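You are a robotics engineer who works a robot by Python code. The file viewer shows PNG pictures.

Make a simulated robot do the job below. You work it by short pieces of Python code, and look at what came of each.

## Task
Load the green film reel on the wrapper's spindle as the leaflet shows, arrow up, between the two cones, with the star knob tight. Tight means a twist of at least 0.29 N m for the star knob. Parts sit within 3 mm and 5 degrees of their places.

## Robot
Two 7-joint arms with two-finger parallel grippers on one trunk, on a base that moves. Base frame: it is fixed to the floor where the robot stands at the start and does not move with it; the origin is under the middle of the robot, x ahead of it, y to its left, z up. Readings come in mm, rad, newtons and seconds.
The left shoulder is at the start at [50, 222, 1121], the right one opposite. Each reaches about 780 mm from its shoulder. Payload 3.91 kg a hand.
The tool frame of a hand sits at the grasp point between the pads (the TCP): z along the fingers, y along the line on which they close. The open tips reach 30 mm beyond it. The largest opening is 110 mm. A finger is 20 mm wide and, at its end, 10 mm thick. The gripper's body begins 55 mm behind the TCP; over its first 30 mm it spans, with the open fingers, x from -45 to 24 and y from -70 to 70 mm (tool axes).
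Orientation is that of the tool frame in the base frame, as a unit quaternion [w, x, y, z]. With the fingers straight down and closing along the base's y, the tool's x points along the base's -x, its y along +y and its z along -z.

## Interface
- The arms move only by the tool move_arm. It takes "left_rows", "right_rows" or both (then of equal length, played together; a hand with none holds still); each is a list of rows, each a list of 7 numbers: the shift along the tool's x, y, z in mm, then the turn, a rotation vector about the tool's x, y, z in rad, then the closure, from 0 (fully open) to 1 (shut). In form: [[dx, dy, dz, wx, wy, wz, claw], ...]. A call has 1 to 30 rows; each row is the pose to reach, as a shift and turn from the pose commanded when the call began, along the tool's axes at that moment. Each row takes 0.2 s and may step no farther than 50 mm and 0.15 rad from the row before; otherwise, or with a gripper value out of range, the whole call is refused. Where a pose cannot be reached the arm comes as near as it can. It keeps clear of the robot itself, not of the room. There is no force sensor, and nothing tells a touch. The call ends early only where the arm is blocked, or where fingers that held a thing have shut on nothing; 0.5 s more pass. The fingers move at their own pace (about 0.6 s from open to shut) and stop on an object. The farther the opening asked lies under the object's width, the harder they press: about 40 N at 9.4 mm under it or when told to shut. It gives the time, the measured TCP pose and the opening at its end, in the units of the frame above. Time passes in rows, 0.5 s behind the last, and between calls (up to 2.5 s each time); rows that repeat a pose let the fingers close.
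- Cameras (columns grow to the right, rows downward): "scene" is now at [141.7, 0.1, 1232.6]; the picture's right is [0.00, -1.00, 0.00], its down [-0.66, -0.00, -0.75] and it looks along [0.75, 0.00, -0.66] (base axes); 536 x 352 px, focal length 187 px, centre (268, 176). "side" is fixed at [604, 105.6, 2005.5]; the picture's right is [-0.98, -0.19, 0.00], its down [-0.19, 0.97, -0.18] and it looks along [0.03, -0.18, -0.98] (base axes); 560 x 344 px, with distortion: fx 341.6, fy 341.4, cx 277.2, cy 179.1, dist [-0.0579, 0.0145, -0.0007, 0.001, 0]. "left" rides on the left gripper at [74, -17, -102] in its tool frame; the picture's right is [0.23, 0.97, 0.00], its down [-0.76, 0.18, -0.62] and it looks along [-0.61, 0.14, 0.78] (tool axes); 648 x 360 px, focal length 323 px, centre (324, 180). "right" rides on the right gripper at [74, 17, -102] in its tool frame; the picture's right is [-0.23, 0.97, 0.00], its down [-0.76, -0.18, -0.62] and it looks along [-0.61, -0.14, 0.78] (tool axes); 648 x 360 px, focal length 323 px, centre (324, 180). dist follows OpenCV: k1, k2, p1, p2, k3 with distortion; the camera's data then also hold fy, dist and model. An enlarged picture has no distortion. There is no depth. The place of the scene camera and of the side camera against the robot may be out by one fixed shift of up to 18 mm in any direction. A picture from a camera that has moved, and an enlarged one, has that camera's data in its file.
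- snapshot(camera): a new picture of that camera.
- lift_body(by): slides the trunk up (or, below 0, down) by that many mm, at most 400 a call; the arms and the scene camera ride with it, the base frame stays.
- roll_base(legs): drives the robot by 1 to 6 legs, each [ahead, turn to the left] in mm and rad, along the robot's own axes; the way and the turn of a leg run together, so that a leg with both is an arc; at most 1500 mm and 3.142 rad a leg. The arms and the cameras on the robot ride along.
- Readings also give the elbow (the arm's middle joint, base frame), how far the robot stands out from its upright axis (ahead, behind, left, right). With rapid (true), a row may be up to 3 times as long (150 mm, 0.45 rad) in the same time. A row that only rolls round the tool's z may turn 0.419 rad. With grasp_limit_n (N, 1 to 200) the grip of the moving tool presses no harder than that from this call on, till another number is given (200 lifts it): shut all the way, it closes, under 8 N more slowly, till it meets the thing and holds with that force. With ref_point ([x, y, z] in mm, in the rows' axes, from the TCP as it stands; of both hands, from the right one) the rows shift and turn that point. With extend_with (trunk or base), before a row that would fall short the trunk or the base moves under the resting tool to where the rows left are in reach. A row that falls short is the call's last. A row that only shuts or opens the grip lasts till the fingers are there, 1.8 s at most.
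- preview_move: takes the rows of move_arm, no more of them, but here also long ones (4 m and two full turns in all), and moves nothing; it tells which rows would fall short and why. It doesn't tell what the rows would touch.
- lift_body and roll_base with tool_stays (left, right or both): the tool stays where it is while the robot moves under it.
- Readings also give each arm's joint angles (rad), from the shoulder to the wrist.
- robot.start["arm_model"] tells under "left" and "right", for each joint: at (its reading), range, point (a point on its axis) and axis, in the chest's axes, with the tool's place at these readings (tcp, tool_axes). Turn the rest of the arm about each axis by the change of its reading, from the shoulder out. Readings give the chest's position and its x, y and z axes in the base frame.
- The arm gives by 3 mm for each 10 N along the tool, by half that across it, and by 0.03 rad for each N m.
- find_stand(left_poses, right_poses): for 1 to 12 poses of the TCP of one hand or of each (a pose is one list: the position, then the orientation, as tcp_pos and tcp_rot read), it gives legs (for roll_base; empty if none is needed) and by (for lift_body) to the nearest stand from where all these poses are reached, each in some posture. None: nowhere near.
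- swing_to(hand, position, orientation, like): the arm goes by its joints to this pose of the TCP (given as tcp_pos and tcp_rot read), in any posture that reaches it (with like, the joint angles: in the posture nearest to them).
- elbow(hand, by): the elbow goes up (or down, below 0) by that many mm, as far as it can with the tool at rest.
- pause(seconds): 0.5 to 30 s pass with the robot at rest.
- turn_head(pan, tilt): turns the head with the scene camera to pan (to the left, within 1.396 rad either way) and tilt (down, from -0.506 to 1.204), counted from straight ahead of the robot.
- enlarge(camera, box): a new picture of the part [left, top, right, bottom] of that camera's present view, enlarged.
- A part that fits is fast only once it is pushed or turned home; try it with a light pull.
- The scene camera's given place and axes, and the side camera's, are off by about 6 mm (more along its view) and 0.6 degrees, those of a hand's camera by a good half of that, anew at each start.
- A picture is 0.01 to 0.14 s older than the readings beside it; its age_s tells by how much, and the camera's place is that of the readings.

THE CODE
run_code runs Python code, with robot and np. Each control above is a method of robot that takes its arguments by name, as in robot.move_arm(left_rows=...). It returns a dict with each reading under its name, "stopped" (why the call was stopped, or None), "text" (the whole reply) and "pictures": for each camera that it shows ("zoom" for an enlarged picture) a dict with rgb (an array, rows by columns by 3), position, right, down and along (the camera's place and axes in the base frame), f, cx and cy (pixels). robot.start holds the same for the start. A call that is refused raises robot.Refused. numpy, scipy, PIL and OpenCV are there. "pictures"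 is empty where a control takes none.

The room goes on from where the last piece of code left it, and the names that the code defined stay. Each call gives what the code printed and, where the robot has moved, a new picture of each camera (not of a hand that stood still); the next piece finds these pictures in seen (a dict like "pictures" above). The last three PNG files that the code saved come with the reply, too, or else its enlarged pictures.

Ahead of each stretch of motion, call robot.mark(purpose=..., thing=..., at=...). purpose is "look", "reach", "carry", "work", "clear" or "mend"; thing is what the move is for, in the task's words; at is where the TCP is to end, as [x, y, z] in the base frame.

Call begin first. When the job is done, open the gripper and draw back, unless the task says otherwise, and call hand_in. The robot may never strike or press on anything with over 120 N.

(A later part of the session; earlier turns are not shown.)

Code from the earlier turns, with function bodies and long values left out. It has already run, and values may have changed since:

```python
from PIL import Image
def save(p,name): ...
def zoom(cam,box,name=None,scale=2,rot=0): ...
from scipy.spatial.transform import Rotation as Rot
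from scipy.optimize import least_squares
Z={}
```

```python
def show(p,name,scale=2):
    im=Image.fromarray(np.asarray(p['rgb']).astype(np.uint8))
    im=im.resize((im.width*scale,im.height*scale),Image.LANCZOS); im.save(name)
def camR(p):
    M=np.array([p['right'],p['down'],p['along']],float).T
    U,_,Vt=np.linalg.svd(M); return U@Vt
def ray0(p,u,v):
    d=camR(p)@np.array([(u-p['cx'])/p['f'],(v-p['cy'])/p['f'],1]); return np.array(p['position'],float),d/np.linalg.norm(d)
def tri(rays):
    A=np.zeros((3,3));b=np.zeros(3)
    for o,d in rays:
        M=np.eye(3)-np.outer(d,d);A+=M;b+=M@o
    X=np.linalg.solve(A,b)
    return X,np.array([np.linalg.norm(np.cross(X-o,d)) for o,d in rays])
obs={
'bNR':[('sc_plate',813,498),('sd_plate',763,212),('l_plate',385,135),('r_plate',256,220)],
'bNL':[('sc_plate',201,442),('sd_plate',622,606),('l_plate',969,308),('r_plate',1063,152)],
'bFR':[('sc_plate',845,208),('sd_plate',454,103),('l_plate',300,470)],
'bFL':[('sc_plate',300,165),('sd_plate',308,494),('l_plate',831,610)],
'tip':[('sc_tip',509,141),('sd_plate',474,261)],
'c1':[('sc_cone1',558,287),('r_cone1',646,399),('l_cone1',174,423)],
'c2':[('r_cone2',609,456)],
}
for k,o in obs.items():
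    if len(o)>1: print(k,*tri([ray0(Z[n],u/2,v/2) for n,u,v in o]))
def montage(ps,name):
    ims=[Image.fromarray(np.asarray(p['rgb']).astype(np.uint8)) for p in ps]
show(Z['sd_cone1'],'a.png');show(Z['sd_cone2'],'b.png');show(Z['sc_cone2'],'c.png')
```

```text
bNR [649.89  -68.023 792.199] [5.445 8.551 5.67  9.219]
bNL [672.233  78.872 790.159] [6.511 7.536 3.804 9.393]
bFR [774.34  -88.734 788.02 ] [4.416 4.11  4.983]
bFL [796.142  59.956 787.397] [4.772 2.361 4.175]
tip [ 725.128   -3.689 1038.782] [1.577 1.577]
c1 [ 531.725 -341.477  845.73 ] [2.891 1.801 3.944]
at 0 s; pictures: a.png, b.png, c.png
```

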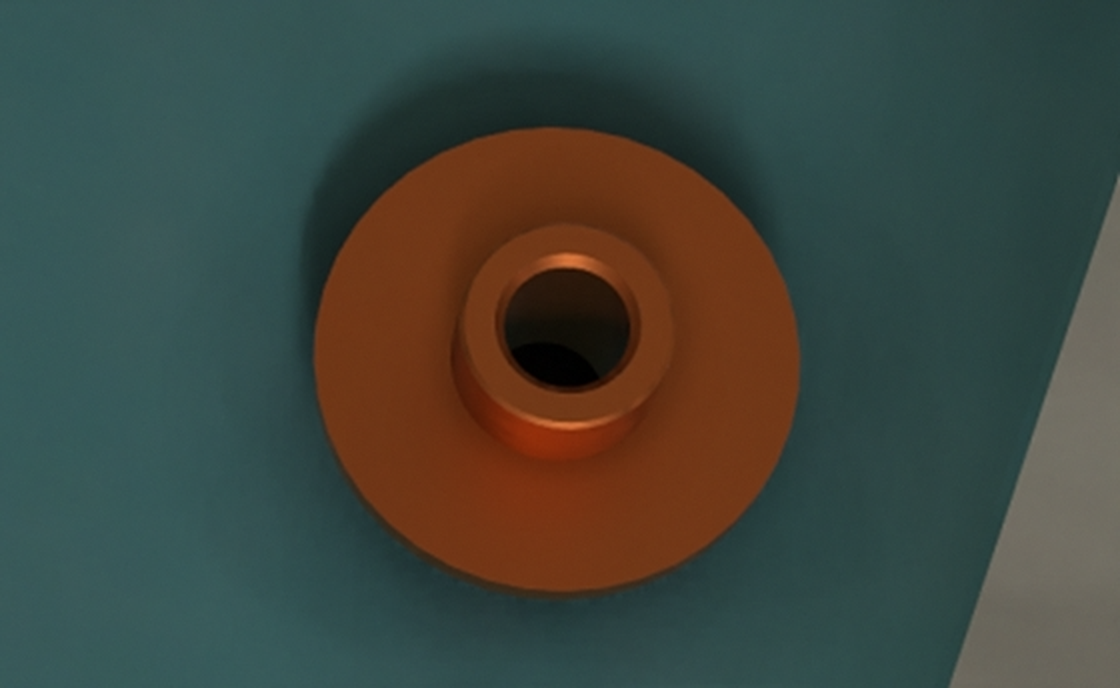

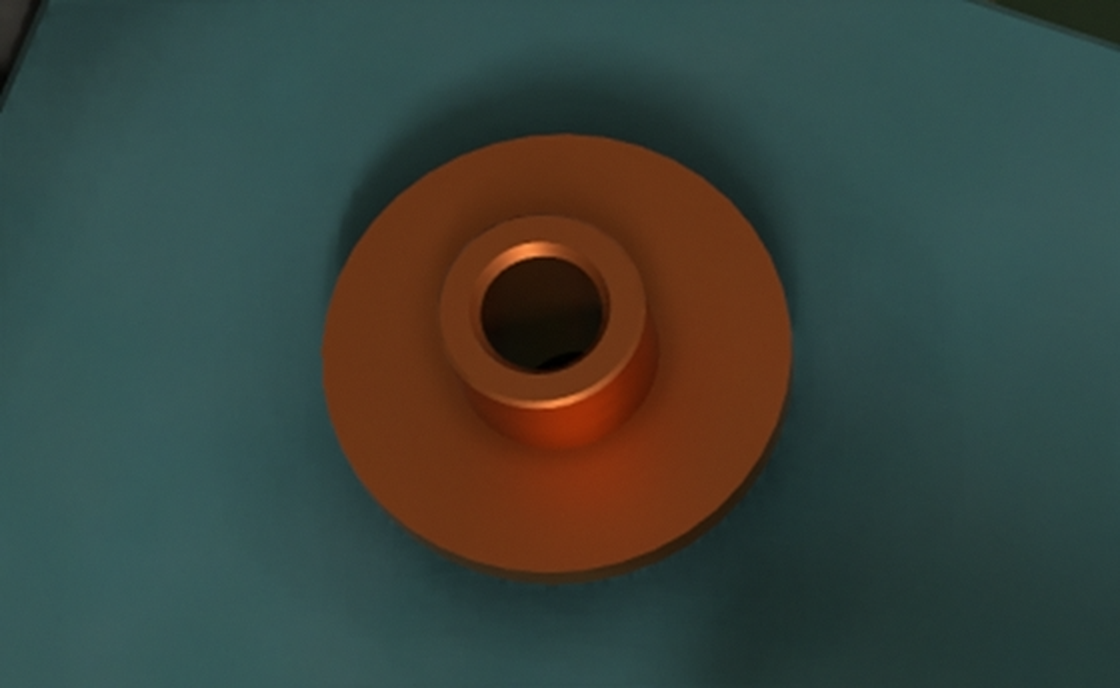

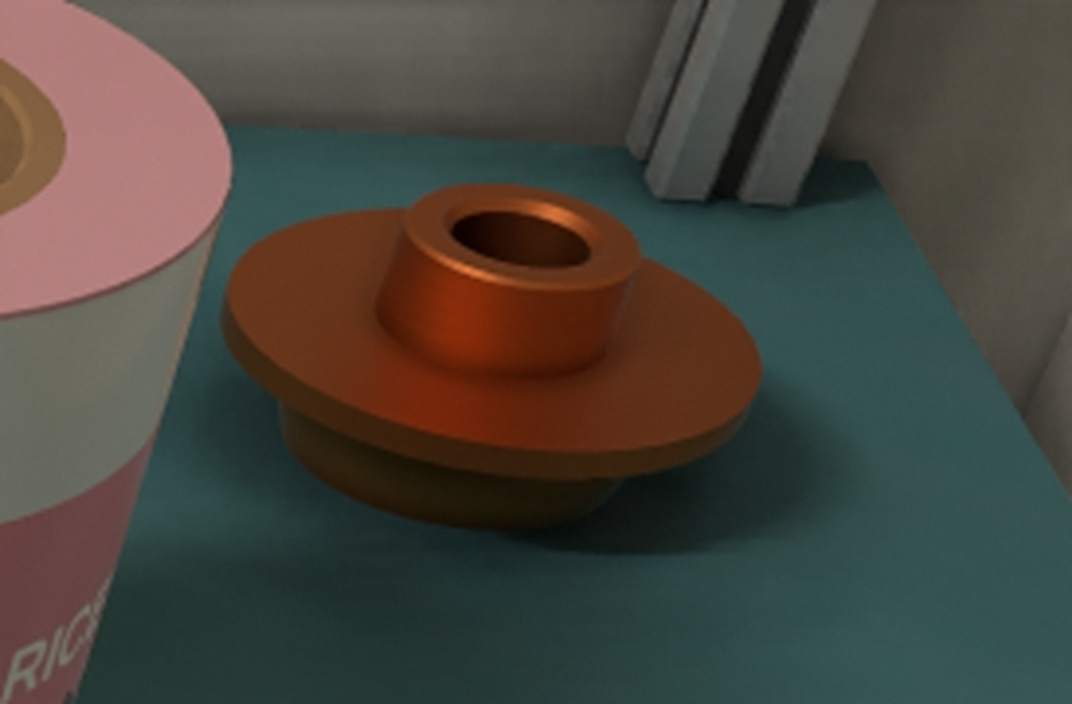

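```python
show(Z['sd_pink'],'a.png');show(Z['sc_pink'],'b.png');show(Z['sc_green'],'c.png')
```

```text
at 0 s; pictures: a.png, b.png, c.png
```

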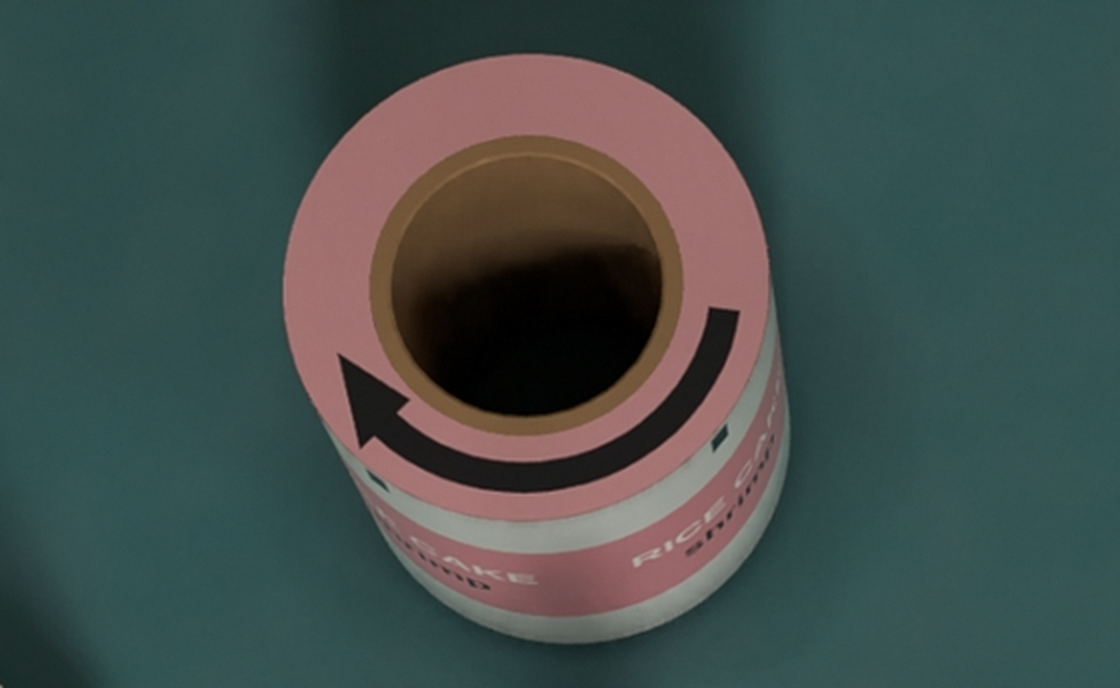

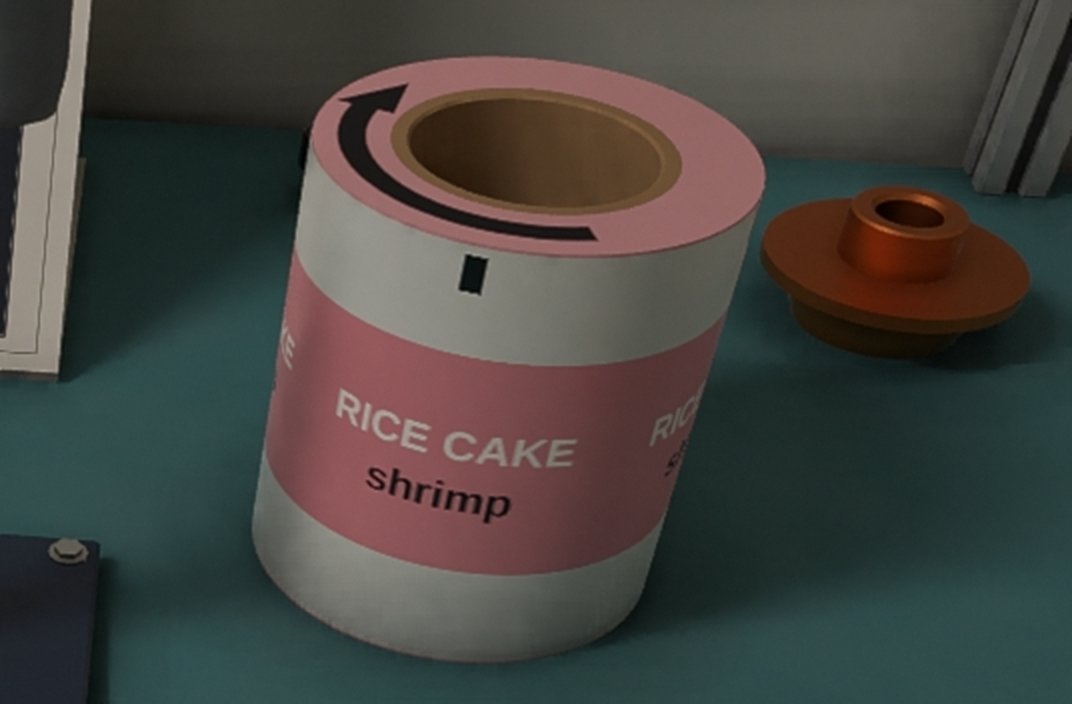

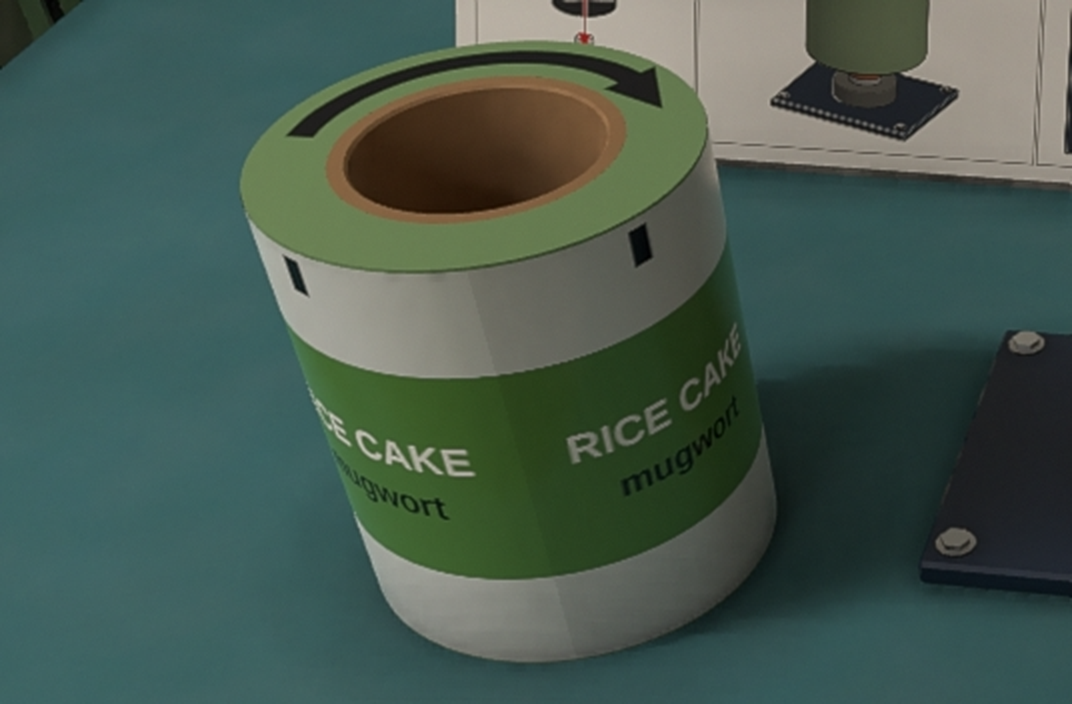

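```python
CAMOF={'sc':'scene','sd':'side','l':'left','r':'right'}
P={}; PRI={}
def addp(n,v,sig=None):
    P[n]=np.atleast_1d(np.array(v,float))
    if sig is not None: PRI[n]=(P[n].copy(),np.broadcast_to(np.array(sig,float),P[n].shape).copy())
for c in ['scene','side']: addp('cam_'+c,np.zeros(6),[10,10,12,.008,.008,.008])
for c in ['left','right']: addp('cam_'+c,np.zeros(6),[2.2,2.2,3,.004,.004,.004])
def cam(n,Q=None):
    Q=Q or P; p=Z[n]; c=Q['cam_'+CAMOF[n.split('_')[0]]]
    if '_R' not in p: p['_R']=camR(p)
    R=p['_R']; o=np.array(p['position'],float)+R@c[:3]; R=R@Rot.from_rotvec(c[3:]).as_matrix()
    g=p.get('grp')
    if g and g in Q:
        o=o+Q[g][:3]; R=Rot.from_rotvec(Q[g][3:]).as_matrix()@R
    return o,R,p['f'],p['cx'],p['cy']
def proj(n,X,Q=None):
    o,R,f,cx,cy=cam(n,Q); Y=(np.atleast_2d(X)-o)@R
    return np.stack([cx+f*Y[:,0]/Y[:,2],cy+f*Y[:,1]/Y[:,2]],1)*2
def ray(n,u,v,Q=None):
    o,R,f,cx,cy=cam(n,Q); d=R@np.array([(u/2-cx)/f,(v/2-cy)/f,1]); return o,d/np.linalg.norm(d)
def onz(n,u,v,z):
    o,d=ray(n,u,v); return o+d*(z-o[2])/d[2]
def circ_res(n,pts,C,N,r,Q=None):
    o,R,f,cx,cy=cam(n,Q); pts=np.asarray(pts,float)
    def g(pp):
        D=np.stack([(pp[:,0]/2-cx)/f,(pp[:,1]/2-cy)/f,np.ones(len(pp))],1)@R.T
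        t=((C-o)@N)/(D@N); return np.linalg.norm(o+D*t[:,None]-C,axis=1)-r
    g0=g(pts); gx=g(pts+[.5,0])-g0; gy=g(pts+[0,.5])-g0
    return g0/np.hypot(gx,gy)*.5
RES={}
def ptobs(name,fn,lst,sig=1.5):
    RES[name]=lambda Q: np.concatenate([(proj(n,fn(Q),Q)[0]-[u,v])/sig for n,u,v in lst])
UP=np.array([0,0,1.])
def circobs(name,fn,n,pts,sig=1.5):
    RES[name]=lambda Q: circ_res(n,pts,*fn(Q),Q)/sig
def solve(free=None,res=None,verbose=True):
    free=free or list(P); res=res or list(RES)
    sz=[len(P[k]) for k in free]; ix=np.cumsum([0]+sz)
    def un(x):
        Q=dict(P)
        for i,k in enumerate(free): Q[k]=x[ix[i]:ix[i+1]]
        return Q
    def F(x):
        Q=un(x); return np.concatenate([RES[k](Q) for k in res]+[(Q[k]-PRI[k][0])/PRI[k][1] for k in free if k in PRI])
    s=least_squares(F,np.concatenate([P[k] for k in free]),x_scale='jac',loss='soft_l1',f_scale=2.0,max_nfev=60)
    P.update(un(s.x)); C=np.linalg.pinv(s.jac.T@s.jac,rcond=1e-15); sd=np.sqrt(np.abs(np.diag(C)))
    if verbose:
        for i,k in enumerate(free): print(k,np.round(P[k],4) if len(P[k])!=6 else (np.round(P[k][:3],2),np.round(P[k][3:]*1000,1)),'+-',np.round(sd[ix[i]:ix[i+1]][:3],2))
        print({k:round(float(np.sqrt(np.mean(RES[k](P)**2))),2) for k in res})
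addp('sp',[723,-4]); addp('plate',[790,-0.15,63,75]); addp('ztip',1038)
def bolt(sx,sy):
    def f(Q):
        z,a,hx,hy=Q['plate']; return np.array([Q['sp'][0]+np.cos(a)*sx*hx-np.sin(a)*sy*hy,Q['sp'][1]+np.sin(a)*sx*hx+np.cos(a)*sy*hy,z])
    return f
for k,s in {'bNR':(-1,-1),'bNL':(-1,1),'bFR':(1,-1),'bFL':(1,1)}.items(): ptobs(k,bolt(*s),obs[k])
ptobs('tip',lambda Q:np.r_[Q['sp'],Q['ztip']],obs['tip'],3)
addp('c1',[531,-341]);addp('c2',[900,-400]);addp('zhub',845);addp('zfl',825);addp('rfl',52)
ptobs('c1',lambda Q:np.r_[Q['c1'],Q['zhub']],obs['c1']+[('sd_cone1',568,323)],3)
ptobs('c2',lambda Q:np.r_[Q['c2'],Q['zhub']],obs['c2']+[('sd_cone2',541,308),('sc_cone2',523,233)],3)
fl1=lambda Q:(np.r_[Q['c1'],Q['zfl']],UP,Q['rfl'][0]); fl2=lambda Q:(np.r_[Q['c2'],Q['zfl']],UP,Q['rfl'][0])
circobs('fl1sd',fl1,'sd_cone1',[(314,358),(555,127),(800,362),(560,591)])
circobs('fl1r',fl1,'r_cone1',[(385,349),(646,87),(909,349),(646,613)])
circobs('fl1l',fl1,'l_cone1',[(90,56),(609,500),(425,661)])
circobs('fl1sc',fl1,'sc_cone1',[(245,300),(410,184),(806,438),(635,556)])
circobs('fl2sd',fl2,'sd_cone2',[(323,358),(565,134),(792,345),(550,573)])
circobs('fl2r',fl2,'r_cone2',[(377,385),(610,222),(839,385)])
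circobs('fl2sc',fl2,'sc_cone2',[(228,290),(762,372),(590,451)])
addp('zreel',950)
for k,l,x in [('pa1',[('sd_pink',338,352),('sc_pink',409,84),('r_pink',831,586)],[800,-200]),
            ('pa2',[('sd_pink',740,311),('sc_pink',598,240),('r_pink',644,238)],[700,-200]),
            ('pa3',[('sd_pink',360,450),('sc_pink',338,99),('r_pink',949,526)],[780,-150]),
            ('ga1',[('sd_green',489,122),('sc_green',663,109)],[700,130]),
            ('ga2',[('sd_green',455,564),('sc_green',286,136)],[700,240])]:
    addp(k,x); ptobs(k,(lambda k:lambda Q:np.r_[Q[k],Q['zreel']])(k),l)
addp('green',[690,200]);addp('pink',[760,-200]);addp('rreel',70)
gt=lambda Q:(np.r_[Q['green'],Q['zreel']],UP,Q['rreel'][0]); pt=lambda Q:(np.r_[Q['pink'],Q['zreel']],UP,Q['rreel'][0])
circobs('gsd',gt,'sd_green',[(268,340),(530,71),(785,335),(522,605)])
circobs('gsc',gt,'sc_green',[(240,188),(410,272),(708,118),(535,41)])
circobs('psd',pt,'sd_pink',[(283,290),(530,54),(770,285),(525,521)])
circobs('psc',pt,'sc_pink',[(310,135),(495,56),(765,175),(585,257)])
circobs('pr',pt,'r_pink',[(361,490),(740,192),(1009,385)])
solve()
```

```text
cam_scene (array([ 0.83, -3.45, -9.89]), array([-12.9, -11.2,   3.9])) +- [2.56 2.85 2.96]
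cam_side (array([14.73,  3.4 ,  9.16]), array([-1.7,  6.2, -2.2])) +- [4.68 2.7  6.42]
cam_left (array([0.45, 0.15, 6.66]), array([0.3, 3.8, 1.2])) +- [2.03 1.84 3.18]
cam_right (array([-0.92,  0.67, -3.84]), array([4.8, 1.9, 4.2])) +- [2.07 1.91 2.99]
sp [702.13   -0.695] +- [4.79 2.5 ]
plate [803.833  -0.145  57.906  72.496] +- [6.27 0.   0.57]
ztip [1045.916] +- [4.29]
c1 [ 533.292 -340.8  ] +- [3.43 2.63]
c2 [ 920.403 -417.155] +- [6.63 3.58]
zhub [837.787] +- [5.98]
zfl [818.453] +- [6.14]
rfl [48.971] +- [0.47]
zreel [937.976] +- [5.11]
pa1 [ 813.963 -185.78 ] +- [5.65 2.25]
pa2 [ 708.709 -218.865] +- [4.74 2.16]
pa3 [ 801.992 -160.484] +- [5.55 2.2 ]
ga1 [697.12  160.345] +- [4.82 3.59]
ga2 [682.06  270.038] +- [4.79 4.48]
green [675.917 210.95 ] +- [4.69 3.98]
pink [ 767.256 -214.842] +- [5.23 2.23]
rreel [66.903] +- [0.64]
{'bNR': 0.58, 'bNL': 0.38, 'bFR': 0.44, 'bFL': 0.26, 'tip': 0.2, 'c1': 0.4, 'c2': 0.14, 'fl1sd': 0.38, 'fl1r': 0.42, 'fl1l': 0.29, 'fl1sc': 0.53, 'fl2sd': 0.5, 'fl2r': 0.31, 'fl2sc': 0.12, 'pa1': 0.4, 'pa2': 0.46, 'pa3': 0.64, 'ga1': 0.29, 'ga2': 0.38, 'gsd': 0.3, 'gsc': 0.44, 'psd': 0.34, 'psc': 0.83, 'pr': 0.68}
at 0 s; pictures: none, as the robot has not moved
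```

```python
def fitcirc(xy,lst,z0,r0,fixr=None,fixz=None):
    def F(x):
        r=fixr or x[1]; z=fixz or x[0]
        return np.concatenate([circ_res(n,pts,np.r_[xy,z],UP,r) for n,pts in lst])
    s=least_squares(F,[z0,r0]); return np.round([fixz or s.x[0],fixr or s.x[1]],1),np.round(np.abs(s.fun).max(),1)
print('hub top outer',fitcirc(P['c1'],[('r_cone1',[(528,395),(762,395),(646,279),(646,513)]),('sc_cone1',[(431,268),(685,322),(600,374)]),('l_cone1',[(340,490),(16,350)])],836,20))
print('bore top',fitcirc(P['c1'],[('r_cone1',[(578,396),(715,396),(646,328),(646,465)]),('l_cone1',[(89,380),(232,498)])],836,12))
print('bore chamfer',fitcirc(P['c1'],[('r_cone1',[(567,399),(726,399),(646,320),(646,478)]),('l_cone1',[(64,375),(230,515)])],836,12))
print('flange bottom',fitcirc(P['c1'],[('sc_cone1',[(625,578),(236,325)]),('l_cone1',[(631,480),(110,44)])],812,49,fixr=P['rfl'][0]))
print('flange bottom2',fitcirc(P['c2'],[('sc_cone2',[(585,479),(221,320)])],812,49,fixr=P['rfl'][0]))
print('bore bottom',fitcirc(P['c1'],[('r_cone1',[(648,382)]),('sd_cone1',[(543,343)])],790,12,fixr=12.4))
print('cone bottom2',fitcirc(P['c2'],[('sc_cone2',[(500,530),(400,518),(320,485),(590,510)])],790,34))
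print('green bottom',fitcirc(P['green'],[('sc_green',[(530,661),(420,638),(700,612)])],790,34,fixr=P['rreel'][0]))
print('pink bottom',fitcirc(P['pink'],[('sc_pink',[(485,663),(300,608)]),('sd_pink',[(570,644)])],790,34,fixr=P['rreel'][0]))
print('core',fitcirc(P['green'],[('sd_green',[(383,338),(670,338),(528,187),(526,489)]),('sc_green',[(343,170),(610,130),(440,213)])],938,38))
print('collar top',fitcirc(P['sp'],[('sc_plate',[(462,250),(615,250),(539,296)]),('l_plate',[(536,442),(688,455),(612,395)]),('sd_plate',[(587,345),(533,400)])],830,18))
print('boss top',fitcirc(P['sp'],[('sc_plate',[(395,280),(682,280),(539,366)]),('l_plate',[(476,408),(615,318)]),('sd_plate',[(433,350),(636,350),(538,247)])],820,35))
print('shaft base',fitcirc(P['sp'],[('sc_plate',[(490,250),(588,250),(539,277)]),('l_plate',[(612,415)])],830,12))
def axisz(n,u,v,xy):
    o,d=ray(n,u,v); t=((xy-o[:2])@d[:2])/(d[:2]@d[:2]); X=o+d*t; return np.round([X[2],np.cross(d[:2]/np.linalg.norm(d[:2]),X[:2]-xy)],1)
for uv in [(411,388),(608,388),(443,335),(574,335),(461,165),(557,165),(470,141),(548,141),(415,690),(607,690)]: print(uv,axisz('sc_tip',*uv,P['sp']))
for z in (815,825,835):
    print(z,'knob',onz('sd_knob',528,314,z),[np.round(onz('sd_knob',u,v,z)[:2]-onz('sd_knob',528,314,z)[:2],1) for u,v in [(376,300),(482,179),(630,195),(683,330),(578,453),(428,434),(553,200),(645,268),(497,314),(560,314)]])
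Z['sd_all']=zoom('side',[0,0,560,344],'a.png'); Z['sc_all']=zoom('scene',[0,0,536,352],'b.png')
```

```text
hub top outer (array([836.8,  21.5]), np.float64(2.6))
bore top (array([836.2,  12.5]), np.float64(0.6))
bore chamfer (array([838. ,  14.5]), np.float64(0.6))
flange bottom (array([812.5,  49. ]), np.float64(1.1))
flange bottom2 (array([812.6,  49. ]), np.float64(1.3))
bore bottom (array([793.1,  12.4]), np.float64(0.6))
cone bottom2 (array([790. ,  30.4]), np.float64(2.9))
green bottom (array([792.1,  66.9]), np.float64(4.1))
pink bottom (array([791. ,  66.9]), np.float64(0.8))
core (array([938.4,  37.7]), np.float64(2.7))
collar top (array([825.6,  18.7]), np.float64(1.3))
boss top (array([816.9,  35.2]), np.float64(1.0))
shaft base (array([826.,  12.]), np.float64(1.0))
(411, 388) [1017.   12.]
(608, 388) [1016.8  -11.9]
(443, 335) [1023.3    8. ]
(574, 335) [1023.2   -7.7]
(461, 165) [1043.2    5.6]
(557, 165) [1043.2   -5.6]
(470, 141) [1046.     4.6]
(548, 141) [1045.9   -4.6]
(415, 690) [978.5  12.1]
(607, 690) [978.3 -12.2]
815 knob [1024.902 -230.62   815.   ] [array([27.7,  2.8]), array([ 14.5, -23.4]), array([-12.6, -25.7]), array([-28.3,  -2.5]), array([-15.3,  23.8]), array([12.1, 25.6]), array([  0.9, -22. ]), array([-18.7, -12.6]), array([5.5, 1.1]), array([-5.7, -1.1])]
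825 knob [1021.212 -227.783  825.   ] [array([27.5,  2.8]), array([ 14.4, -23.2]), array([-12.5, -25.5]), array([-28.1,  -2.5]), array([-15.2,  23.6]), array([12. , 25.4]), array([  0.9, -21.8]), array([-18.5, -12.5]), array([5.5, 1.1]), array([-5.6, -1.1])]
835 knob [1017.523 -224.946  835.   ] [array([27.2,  2.7]), array([ 14.3, -23. ]), array([-12.4, -25.2]), array([-27.8,  -2.5]), array([-15.1,  23.4]), array([11.9, 25.2]), array([  0.9, -21.6]), array([-18.4, -12.4]), array([5.4, 1.1]), array([-5.6, -1.1])]
at 0 s; pictures: a.png, b.png
```

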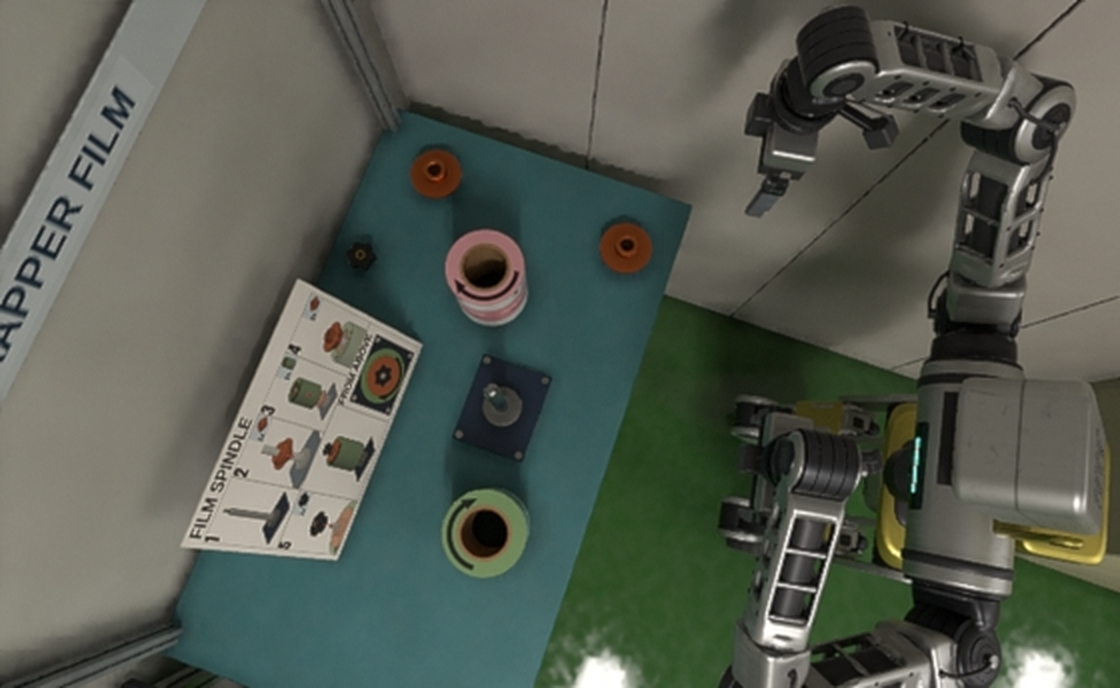

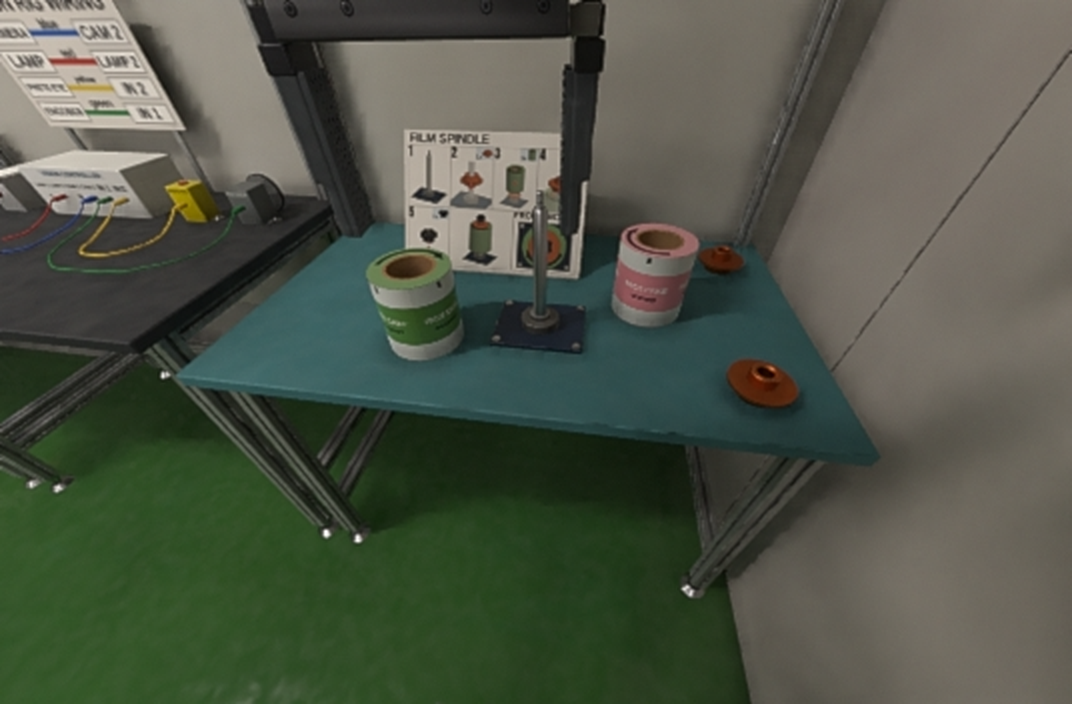

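```python
zt=792
for nm,n,uv,z in [('FR corner','sd_all',(691,207),zt),('FR corner','sc_all',(879,455),zt),('FL','sc_all',(175,376),zt),('BR','sd_all',(405,110),zt),('front edge','sd_all',(537,686),zt),
  ('foot R','sc_all',(692,592),0),('foot L','sc_all',(358,539),0),('wall floor','sc_all',(750,700),0),('wall floor','sc_all',(727,575),0),('wall floor','sd_all',(665,295),0),('wall floor','sd_all',(915,378),0),
  ('leaf BR','sc_all',(580,279),zt),('leaf BR','sd_all',(422,347),zt),('leaf BL','sd_all',(337,561),zt),('wheel','sd_all',(730,400),150),('wheel','sd_all',(718,540),150),('post','sd_all',(392,130),zt)]:
    print(nm,onz(n,*uv,z))
print('leaf TL',tri([ray('sc_all',404,129),ray('sd_all',181,546)]))
Z['sd_base']=zoom('side',[340,150,560,344],'a.png')
Z['sc_legs']=zoom('scene',[130,190,400,352],'b.png')
Z['sd_hand']=zoom('side',[350,0,500,115],'c.png')
qd=[0,0,1,0]
for nm,kw in [('knob',dict(right_poses=[[1021,-228,840]+qd])),('c2',dict(right_poses=[[920,-417,850]+qd])),('c1',dict(right_poses=[[533,-341,850]+qd])),
   ('all',dict(right_poses=[[1021,-228,840]+qd,[920,-417,850]+qd,[702,0,1100]+qd])),('reel',dict(left_poses=[[676,260,930]+qd,[702,50,1200]+qd]))]:
    r=robot.find_stand(**kw); print(nm,r['text'] if r else r)
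```

```text
FR corner [ 420.665 -458.058  792.   ]
FR corner [ 419.846 -459.665  792.   ]
FL [572.234 617.692 792.   ]
BR [1019.163 -550.265  792.   ]
front edge [544.367 458.258 792.   ]
foot R [ 468.69  -435.451    0.   ]
foot L [612.552 584.856   0.   ]
wall floor [ 240.499 -507.121    0.   ]
wall floor [ 513.038 -552.122    0.   ]
wall floor [ 344.555 -518.981    0.   ]
wall floor [-462.192 -406.874    0.   ]
leaf BR [874.56  -91.053 792.   ]
leaf BR [874.224 -82.604 792.   ]
leaf BL [933.436 323.606 792.   ]
wheel [ 130.334 -202.434  150.   ]
wheel [106.515 186.365 150.   ]
post [1034.449 -502.585  792.   ]
leaf TL (array([1076.942,  298.732, 1052.293]), array([0.373, 0.373]))
knob legs: None
by: None
c2 legs: [[0.0, -0.244], [309.2, 0.0], [0.0, 0.506]]
by: -100.0
c1 legs: [[75.0, 0.0]]
by: 0.0
all legs: None
by: None
reel legs: [[0.0, -0.321], [237.2, 0.0], [0.0, 0.321]]
by: 100.0
at 0 s; pictures: scene, side, a.png, b.png, c.png
```

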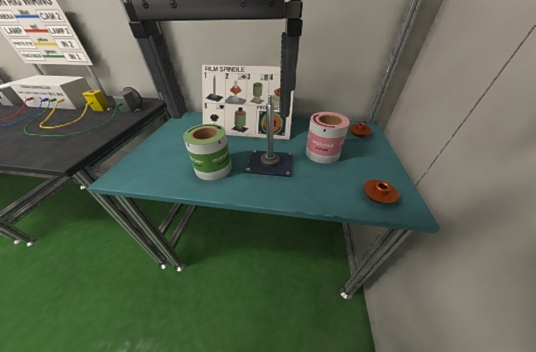

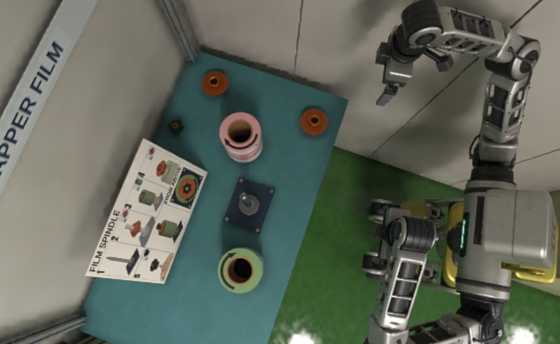

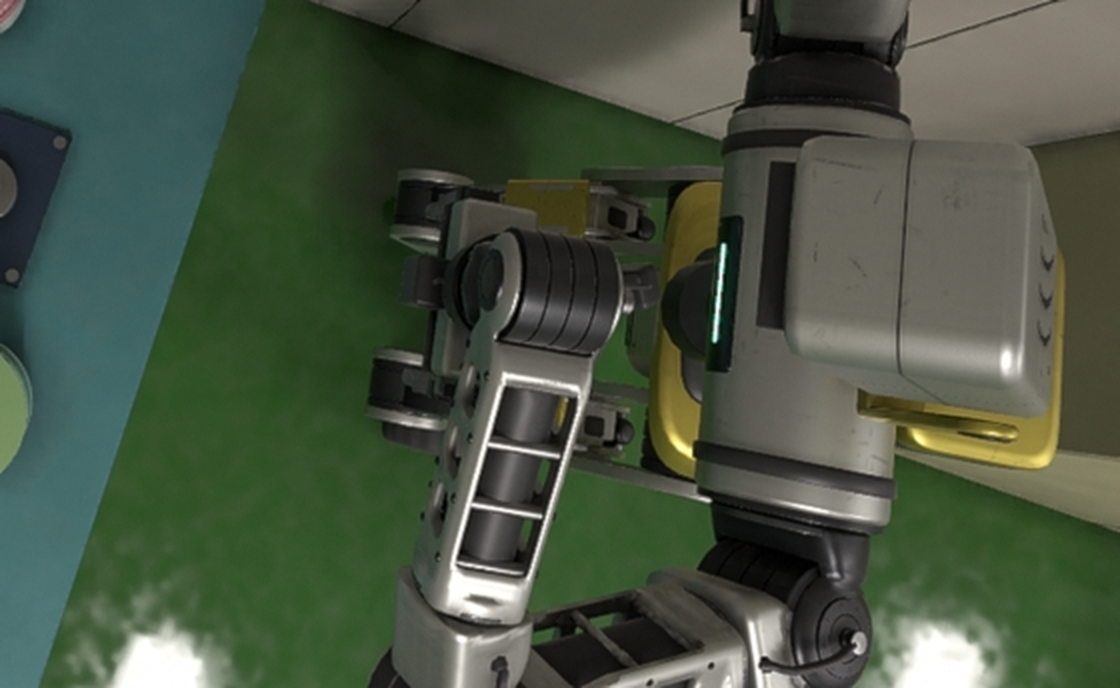

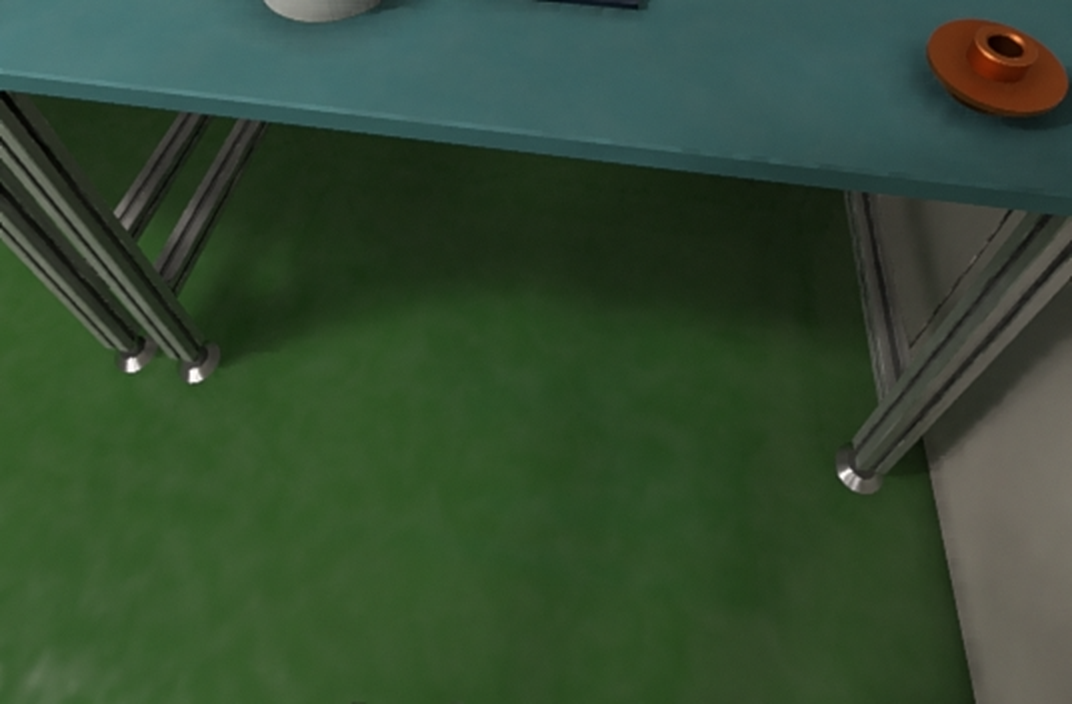

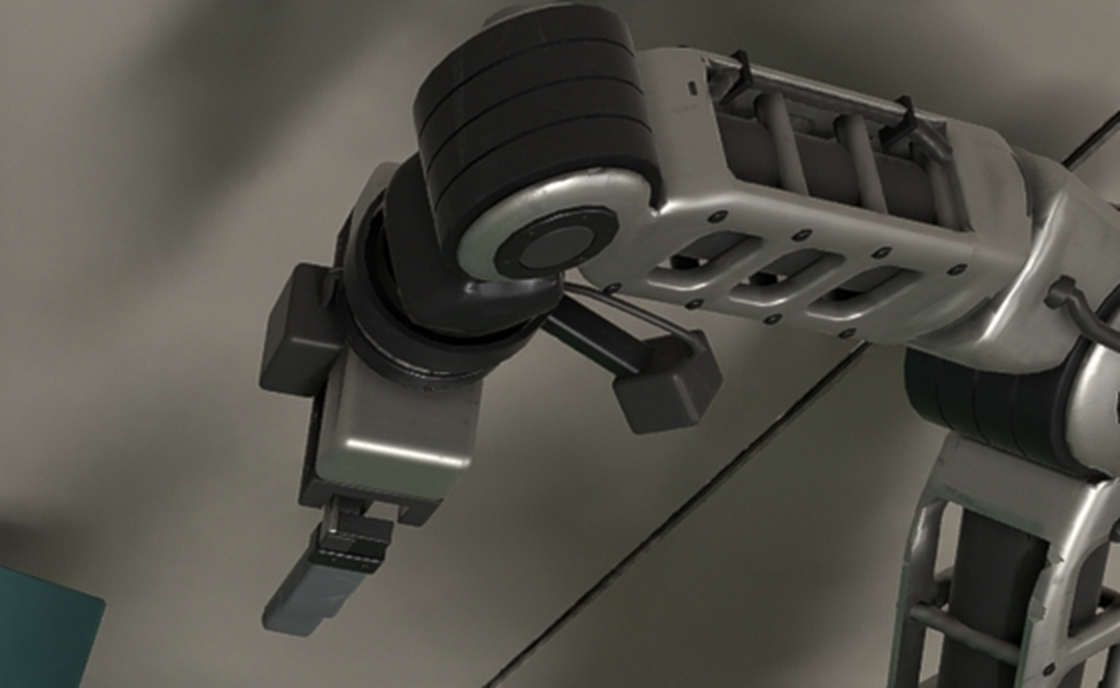

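```python
AM=robot.start['arm_model']
def rv(w): return Rot.from_rotvec(w).as_matrix()
def rod(a,t):
    K=np.array([[0,-a[2],a[1]],[a[2],0,-a[0]],[-a[1],a[0],0]]); return np.eye(3)+np.sin(t)*K+(1-np.cos(t))*K@K
AMx={h:dict(at=np.array(m['at']),pt=np.array(m['point']),ax=np.array([np.array(a)/np.linalg.norm(a) for a in m['axis']]),tcp=np.array(m['tcp']),R=np.array(m['tool_axes']).T,rng=np.array(m['range'])) for h,m in AM.items()}
def fk(h,q):
    m=AMx[h];R=np.eye(3);t=np.zeros(3);pts=[];axs=[]
    for i in range(7):
        pts.append(R@m['pt'][i]+t);axs.append(R@m['ax'][i])
        Ri=rod(m['ax'][i],q[i]-m['at'][i]); t=t+R@(m['pt'][i]-Ri@m['pt'][i]); R=R@Ri
    return R@m['tcp']+t,R@m['R'],np.array(pts),np.array(axs)
for h in ('left','right'):
    p,R,pts,axs=fk(h,np.zeros(7));print(h,p,R,pts,axs,sep='\n')
for q4 in (0.035,0.1,0.2,0.3,0.5,0.7,1.0,2.5):
    q=np.zeros(7);q[3]=q4;pts=fk('right',q)[2];print(q4,np.linalg.norm(pts[5]-pts[1]))
def q2R(q): return Rot.from_quat([q[1],q[2],q[3],q[0]]).as_matrix()
def R2q(R): x=Rot.from_matrix(R).as_quat(); return [float(x[3]),float(x[0]),float(x[1]),float(x[2])]
RD=np.diag([-1.,1,-1])
def Rz(a): return rv([0,0,a])
def Ry(a): return rv([0,a,0])
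def Rx(a): return rv([a,0,0])
D=np.pi/180
def ori(yaw,tilt=0,roll=0): # fingers down, tilted forward by tilt towards azimuth yaw
    return Rz(yaw*D)@Ry(-tilt*D)@RD@Rz(roll*D)
for t in (0,5,10,15,20,30):
    r=robot.find_stand(right_poses=[[1021,-228,840]+R2q(ori(0,t))]); print(t,r['text'].replace('\n',' '))
for x in (960,980,1000,1010):
    r=robot.find_stand(right_poses=[[x,-228,840]+R2q(ori(0,0))]); print(x,r['text'].replace('\n',' '))
```

```text
left
[  49.948  222.297 -775.637]
[[-1. -0. -0.]
 [-0.  1. -0.]
 [ 0. -0. -1.]]
[[  50.     157.8      0.   ]
 [  50.     222.2      0.   ]
 [  49.985  222.254  -89.252]
 [  69.978  222.291 -297.658]
 [  50.048  222.264 -389.78 ]
 [  50.009  222.205 -585.637]
 [  49.971  222.253 -640.637]]
[[ 0. -1.  0.]
 [ 1.  0.  0.]
 [ 0.  0.  1.]
 [ 0. -1. -0.]
 [ 0. -0.  1.]
 [ 0. -1. -0.]
 [ 0.  0.  1.]]
right
[  50.129 -222.106 -775.571]
[[-1. -0. -0.]
 [-0.  1.  0.]
 [ 0.  0. -1.]]
[[  50.    -157.8      0.   ]
 [  50.    -222.2      0.   ]
 [  50.05  -222.156  -89.293]
 [  70.019 -222.156 -297.595]
 [  50.015 -222.161 -389.752]
 [  50.1   -222.131 -585.571]
 [  50.136 -222.132 -640.571]]
[[ 0. -1.  0.]
 [-1.  0.  0.]
 [-0.  0. -1.]
 [ 0. -1. -0.]
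 [ 0.  0. -1.]
 [ 0. -1. -0.]
 [-0.  0. -1.]]
0.035 586.18039153607
0.1 586.8355681426186
0.2 586.633574950971
0.3 584.9656969128698
0.5 577.2526317201261
0.7 563.7735040004823
1.0 533.053776224544
2.5 222.7305415956116
0 legs: None by: None
5 legs: None by: None
10 legs: [[0.0, 0.244], [309.2, 0.0], [0.0, 0.279]] by: -100.0
15 legs: [[0.0, 0.244], [309.2, 0.0], [0.0, 0.279]] by: -100.0
20 legs: [[0.0, 0.244], [309.2, 0.0], [0.0, 0.279]] by: -100.0
30 legs: [[0.0, 0.244], [309.2, 0.0], [0.0, 0.279]] by: -100.0
960 legs: [[0.0, 0.244], [309.2, 0.0], [0.0, 0.279]] by: -100.0
980 legs: [[0.0, 0.244], [309.2, 0.0], [0.0, 0.279]] by: -100.0
1000 legs: None by: None
1010 legs: None by: None
at 0 s; pictures: scene, side
```

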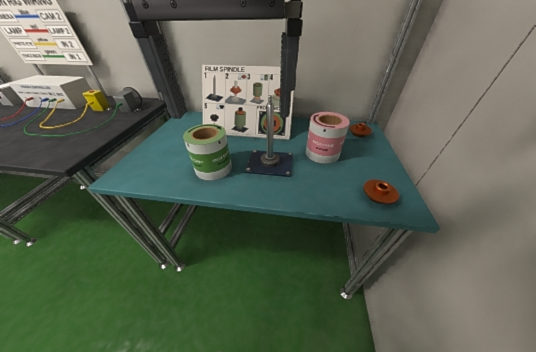

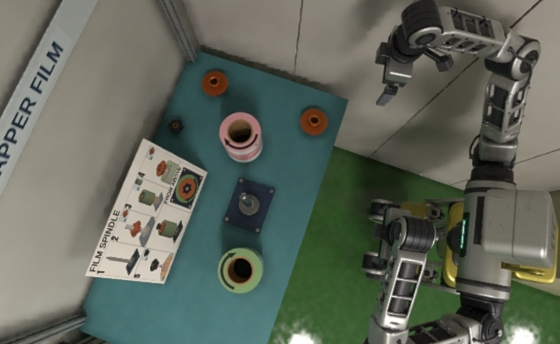

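```python
Z['sd_box']=zoom('side',[395,185,560,305],'a.png')
Z['sc_fing']=zoom('scene',[110,0,320,130],'b.png')
Z['sd_wh']=zoom('side',[350,190,470,290],'c.png')
for y in (-400,-300,-150,0,100):
  for x in (940,970,1000,1030):
    r=robot.find_stand(right_poses=[[x,y,1000]+R2q(ori(0,0))]); L=r['legs']
    if L:
        a=0;p=np.zeros(2)
        for d,t in L: p+=d*np.array([np.cos(a),np.sin(a)]);a+=t
        print(x,y,p.round(),round(a/D),r['by'])
    else: print(x,y,None)
```

```text
940 -400 [ 225. -150.] 60 0.0
970 -400 None
1000 -400 None
1030 -400 None
940 -300 [ 225. -150.] 60 0.0
970 -300 [ 225. -150.] 60 0.0
1000 -300 None
1030 -300 None
940 -150 [300. 150.] 60 0.0
970 -150 [300. 150.] 60 0.0
1000 -150 [300. 150.] 60 0.0
1030 -150 None
940 0 [300. 150.] 60 0.0
970 0 [300. 150.] 60 0.0
1000 0 [300. 150.] 60 0.0
1030 0 [300. 150.] 60 0.0
940 100 [300. 150.] 60 0.0
970 100 [300. 150.] 60 0.0
1000 100 [300. 150.] 60 0.0
1030 100 [300. 150.] 60 0.0
at 0 s; pictures: scene, side, a.png, b.png, c.png
```

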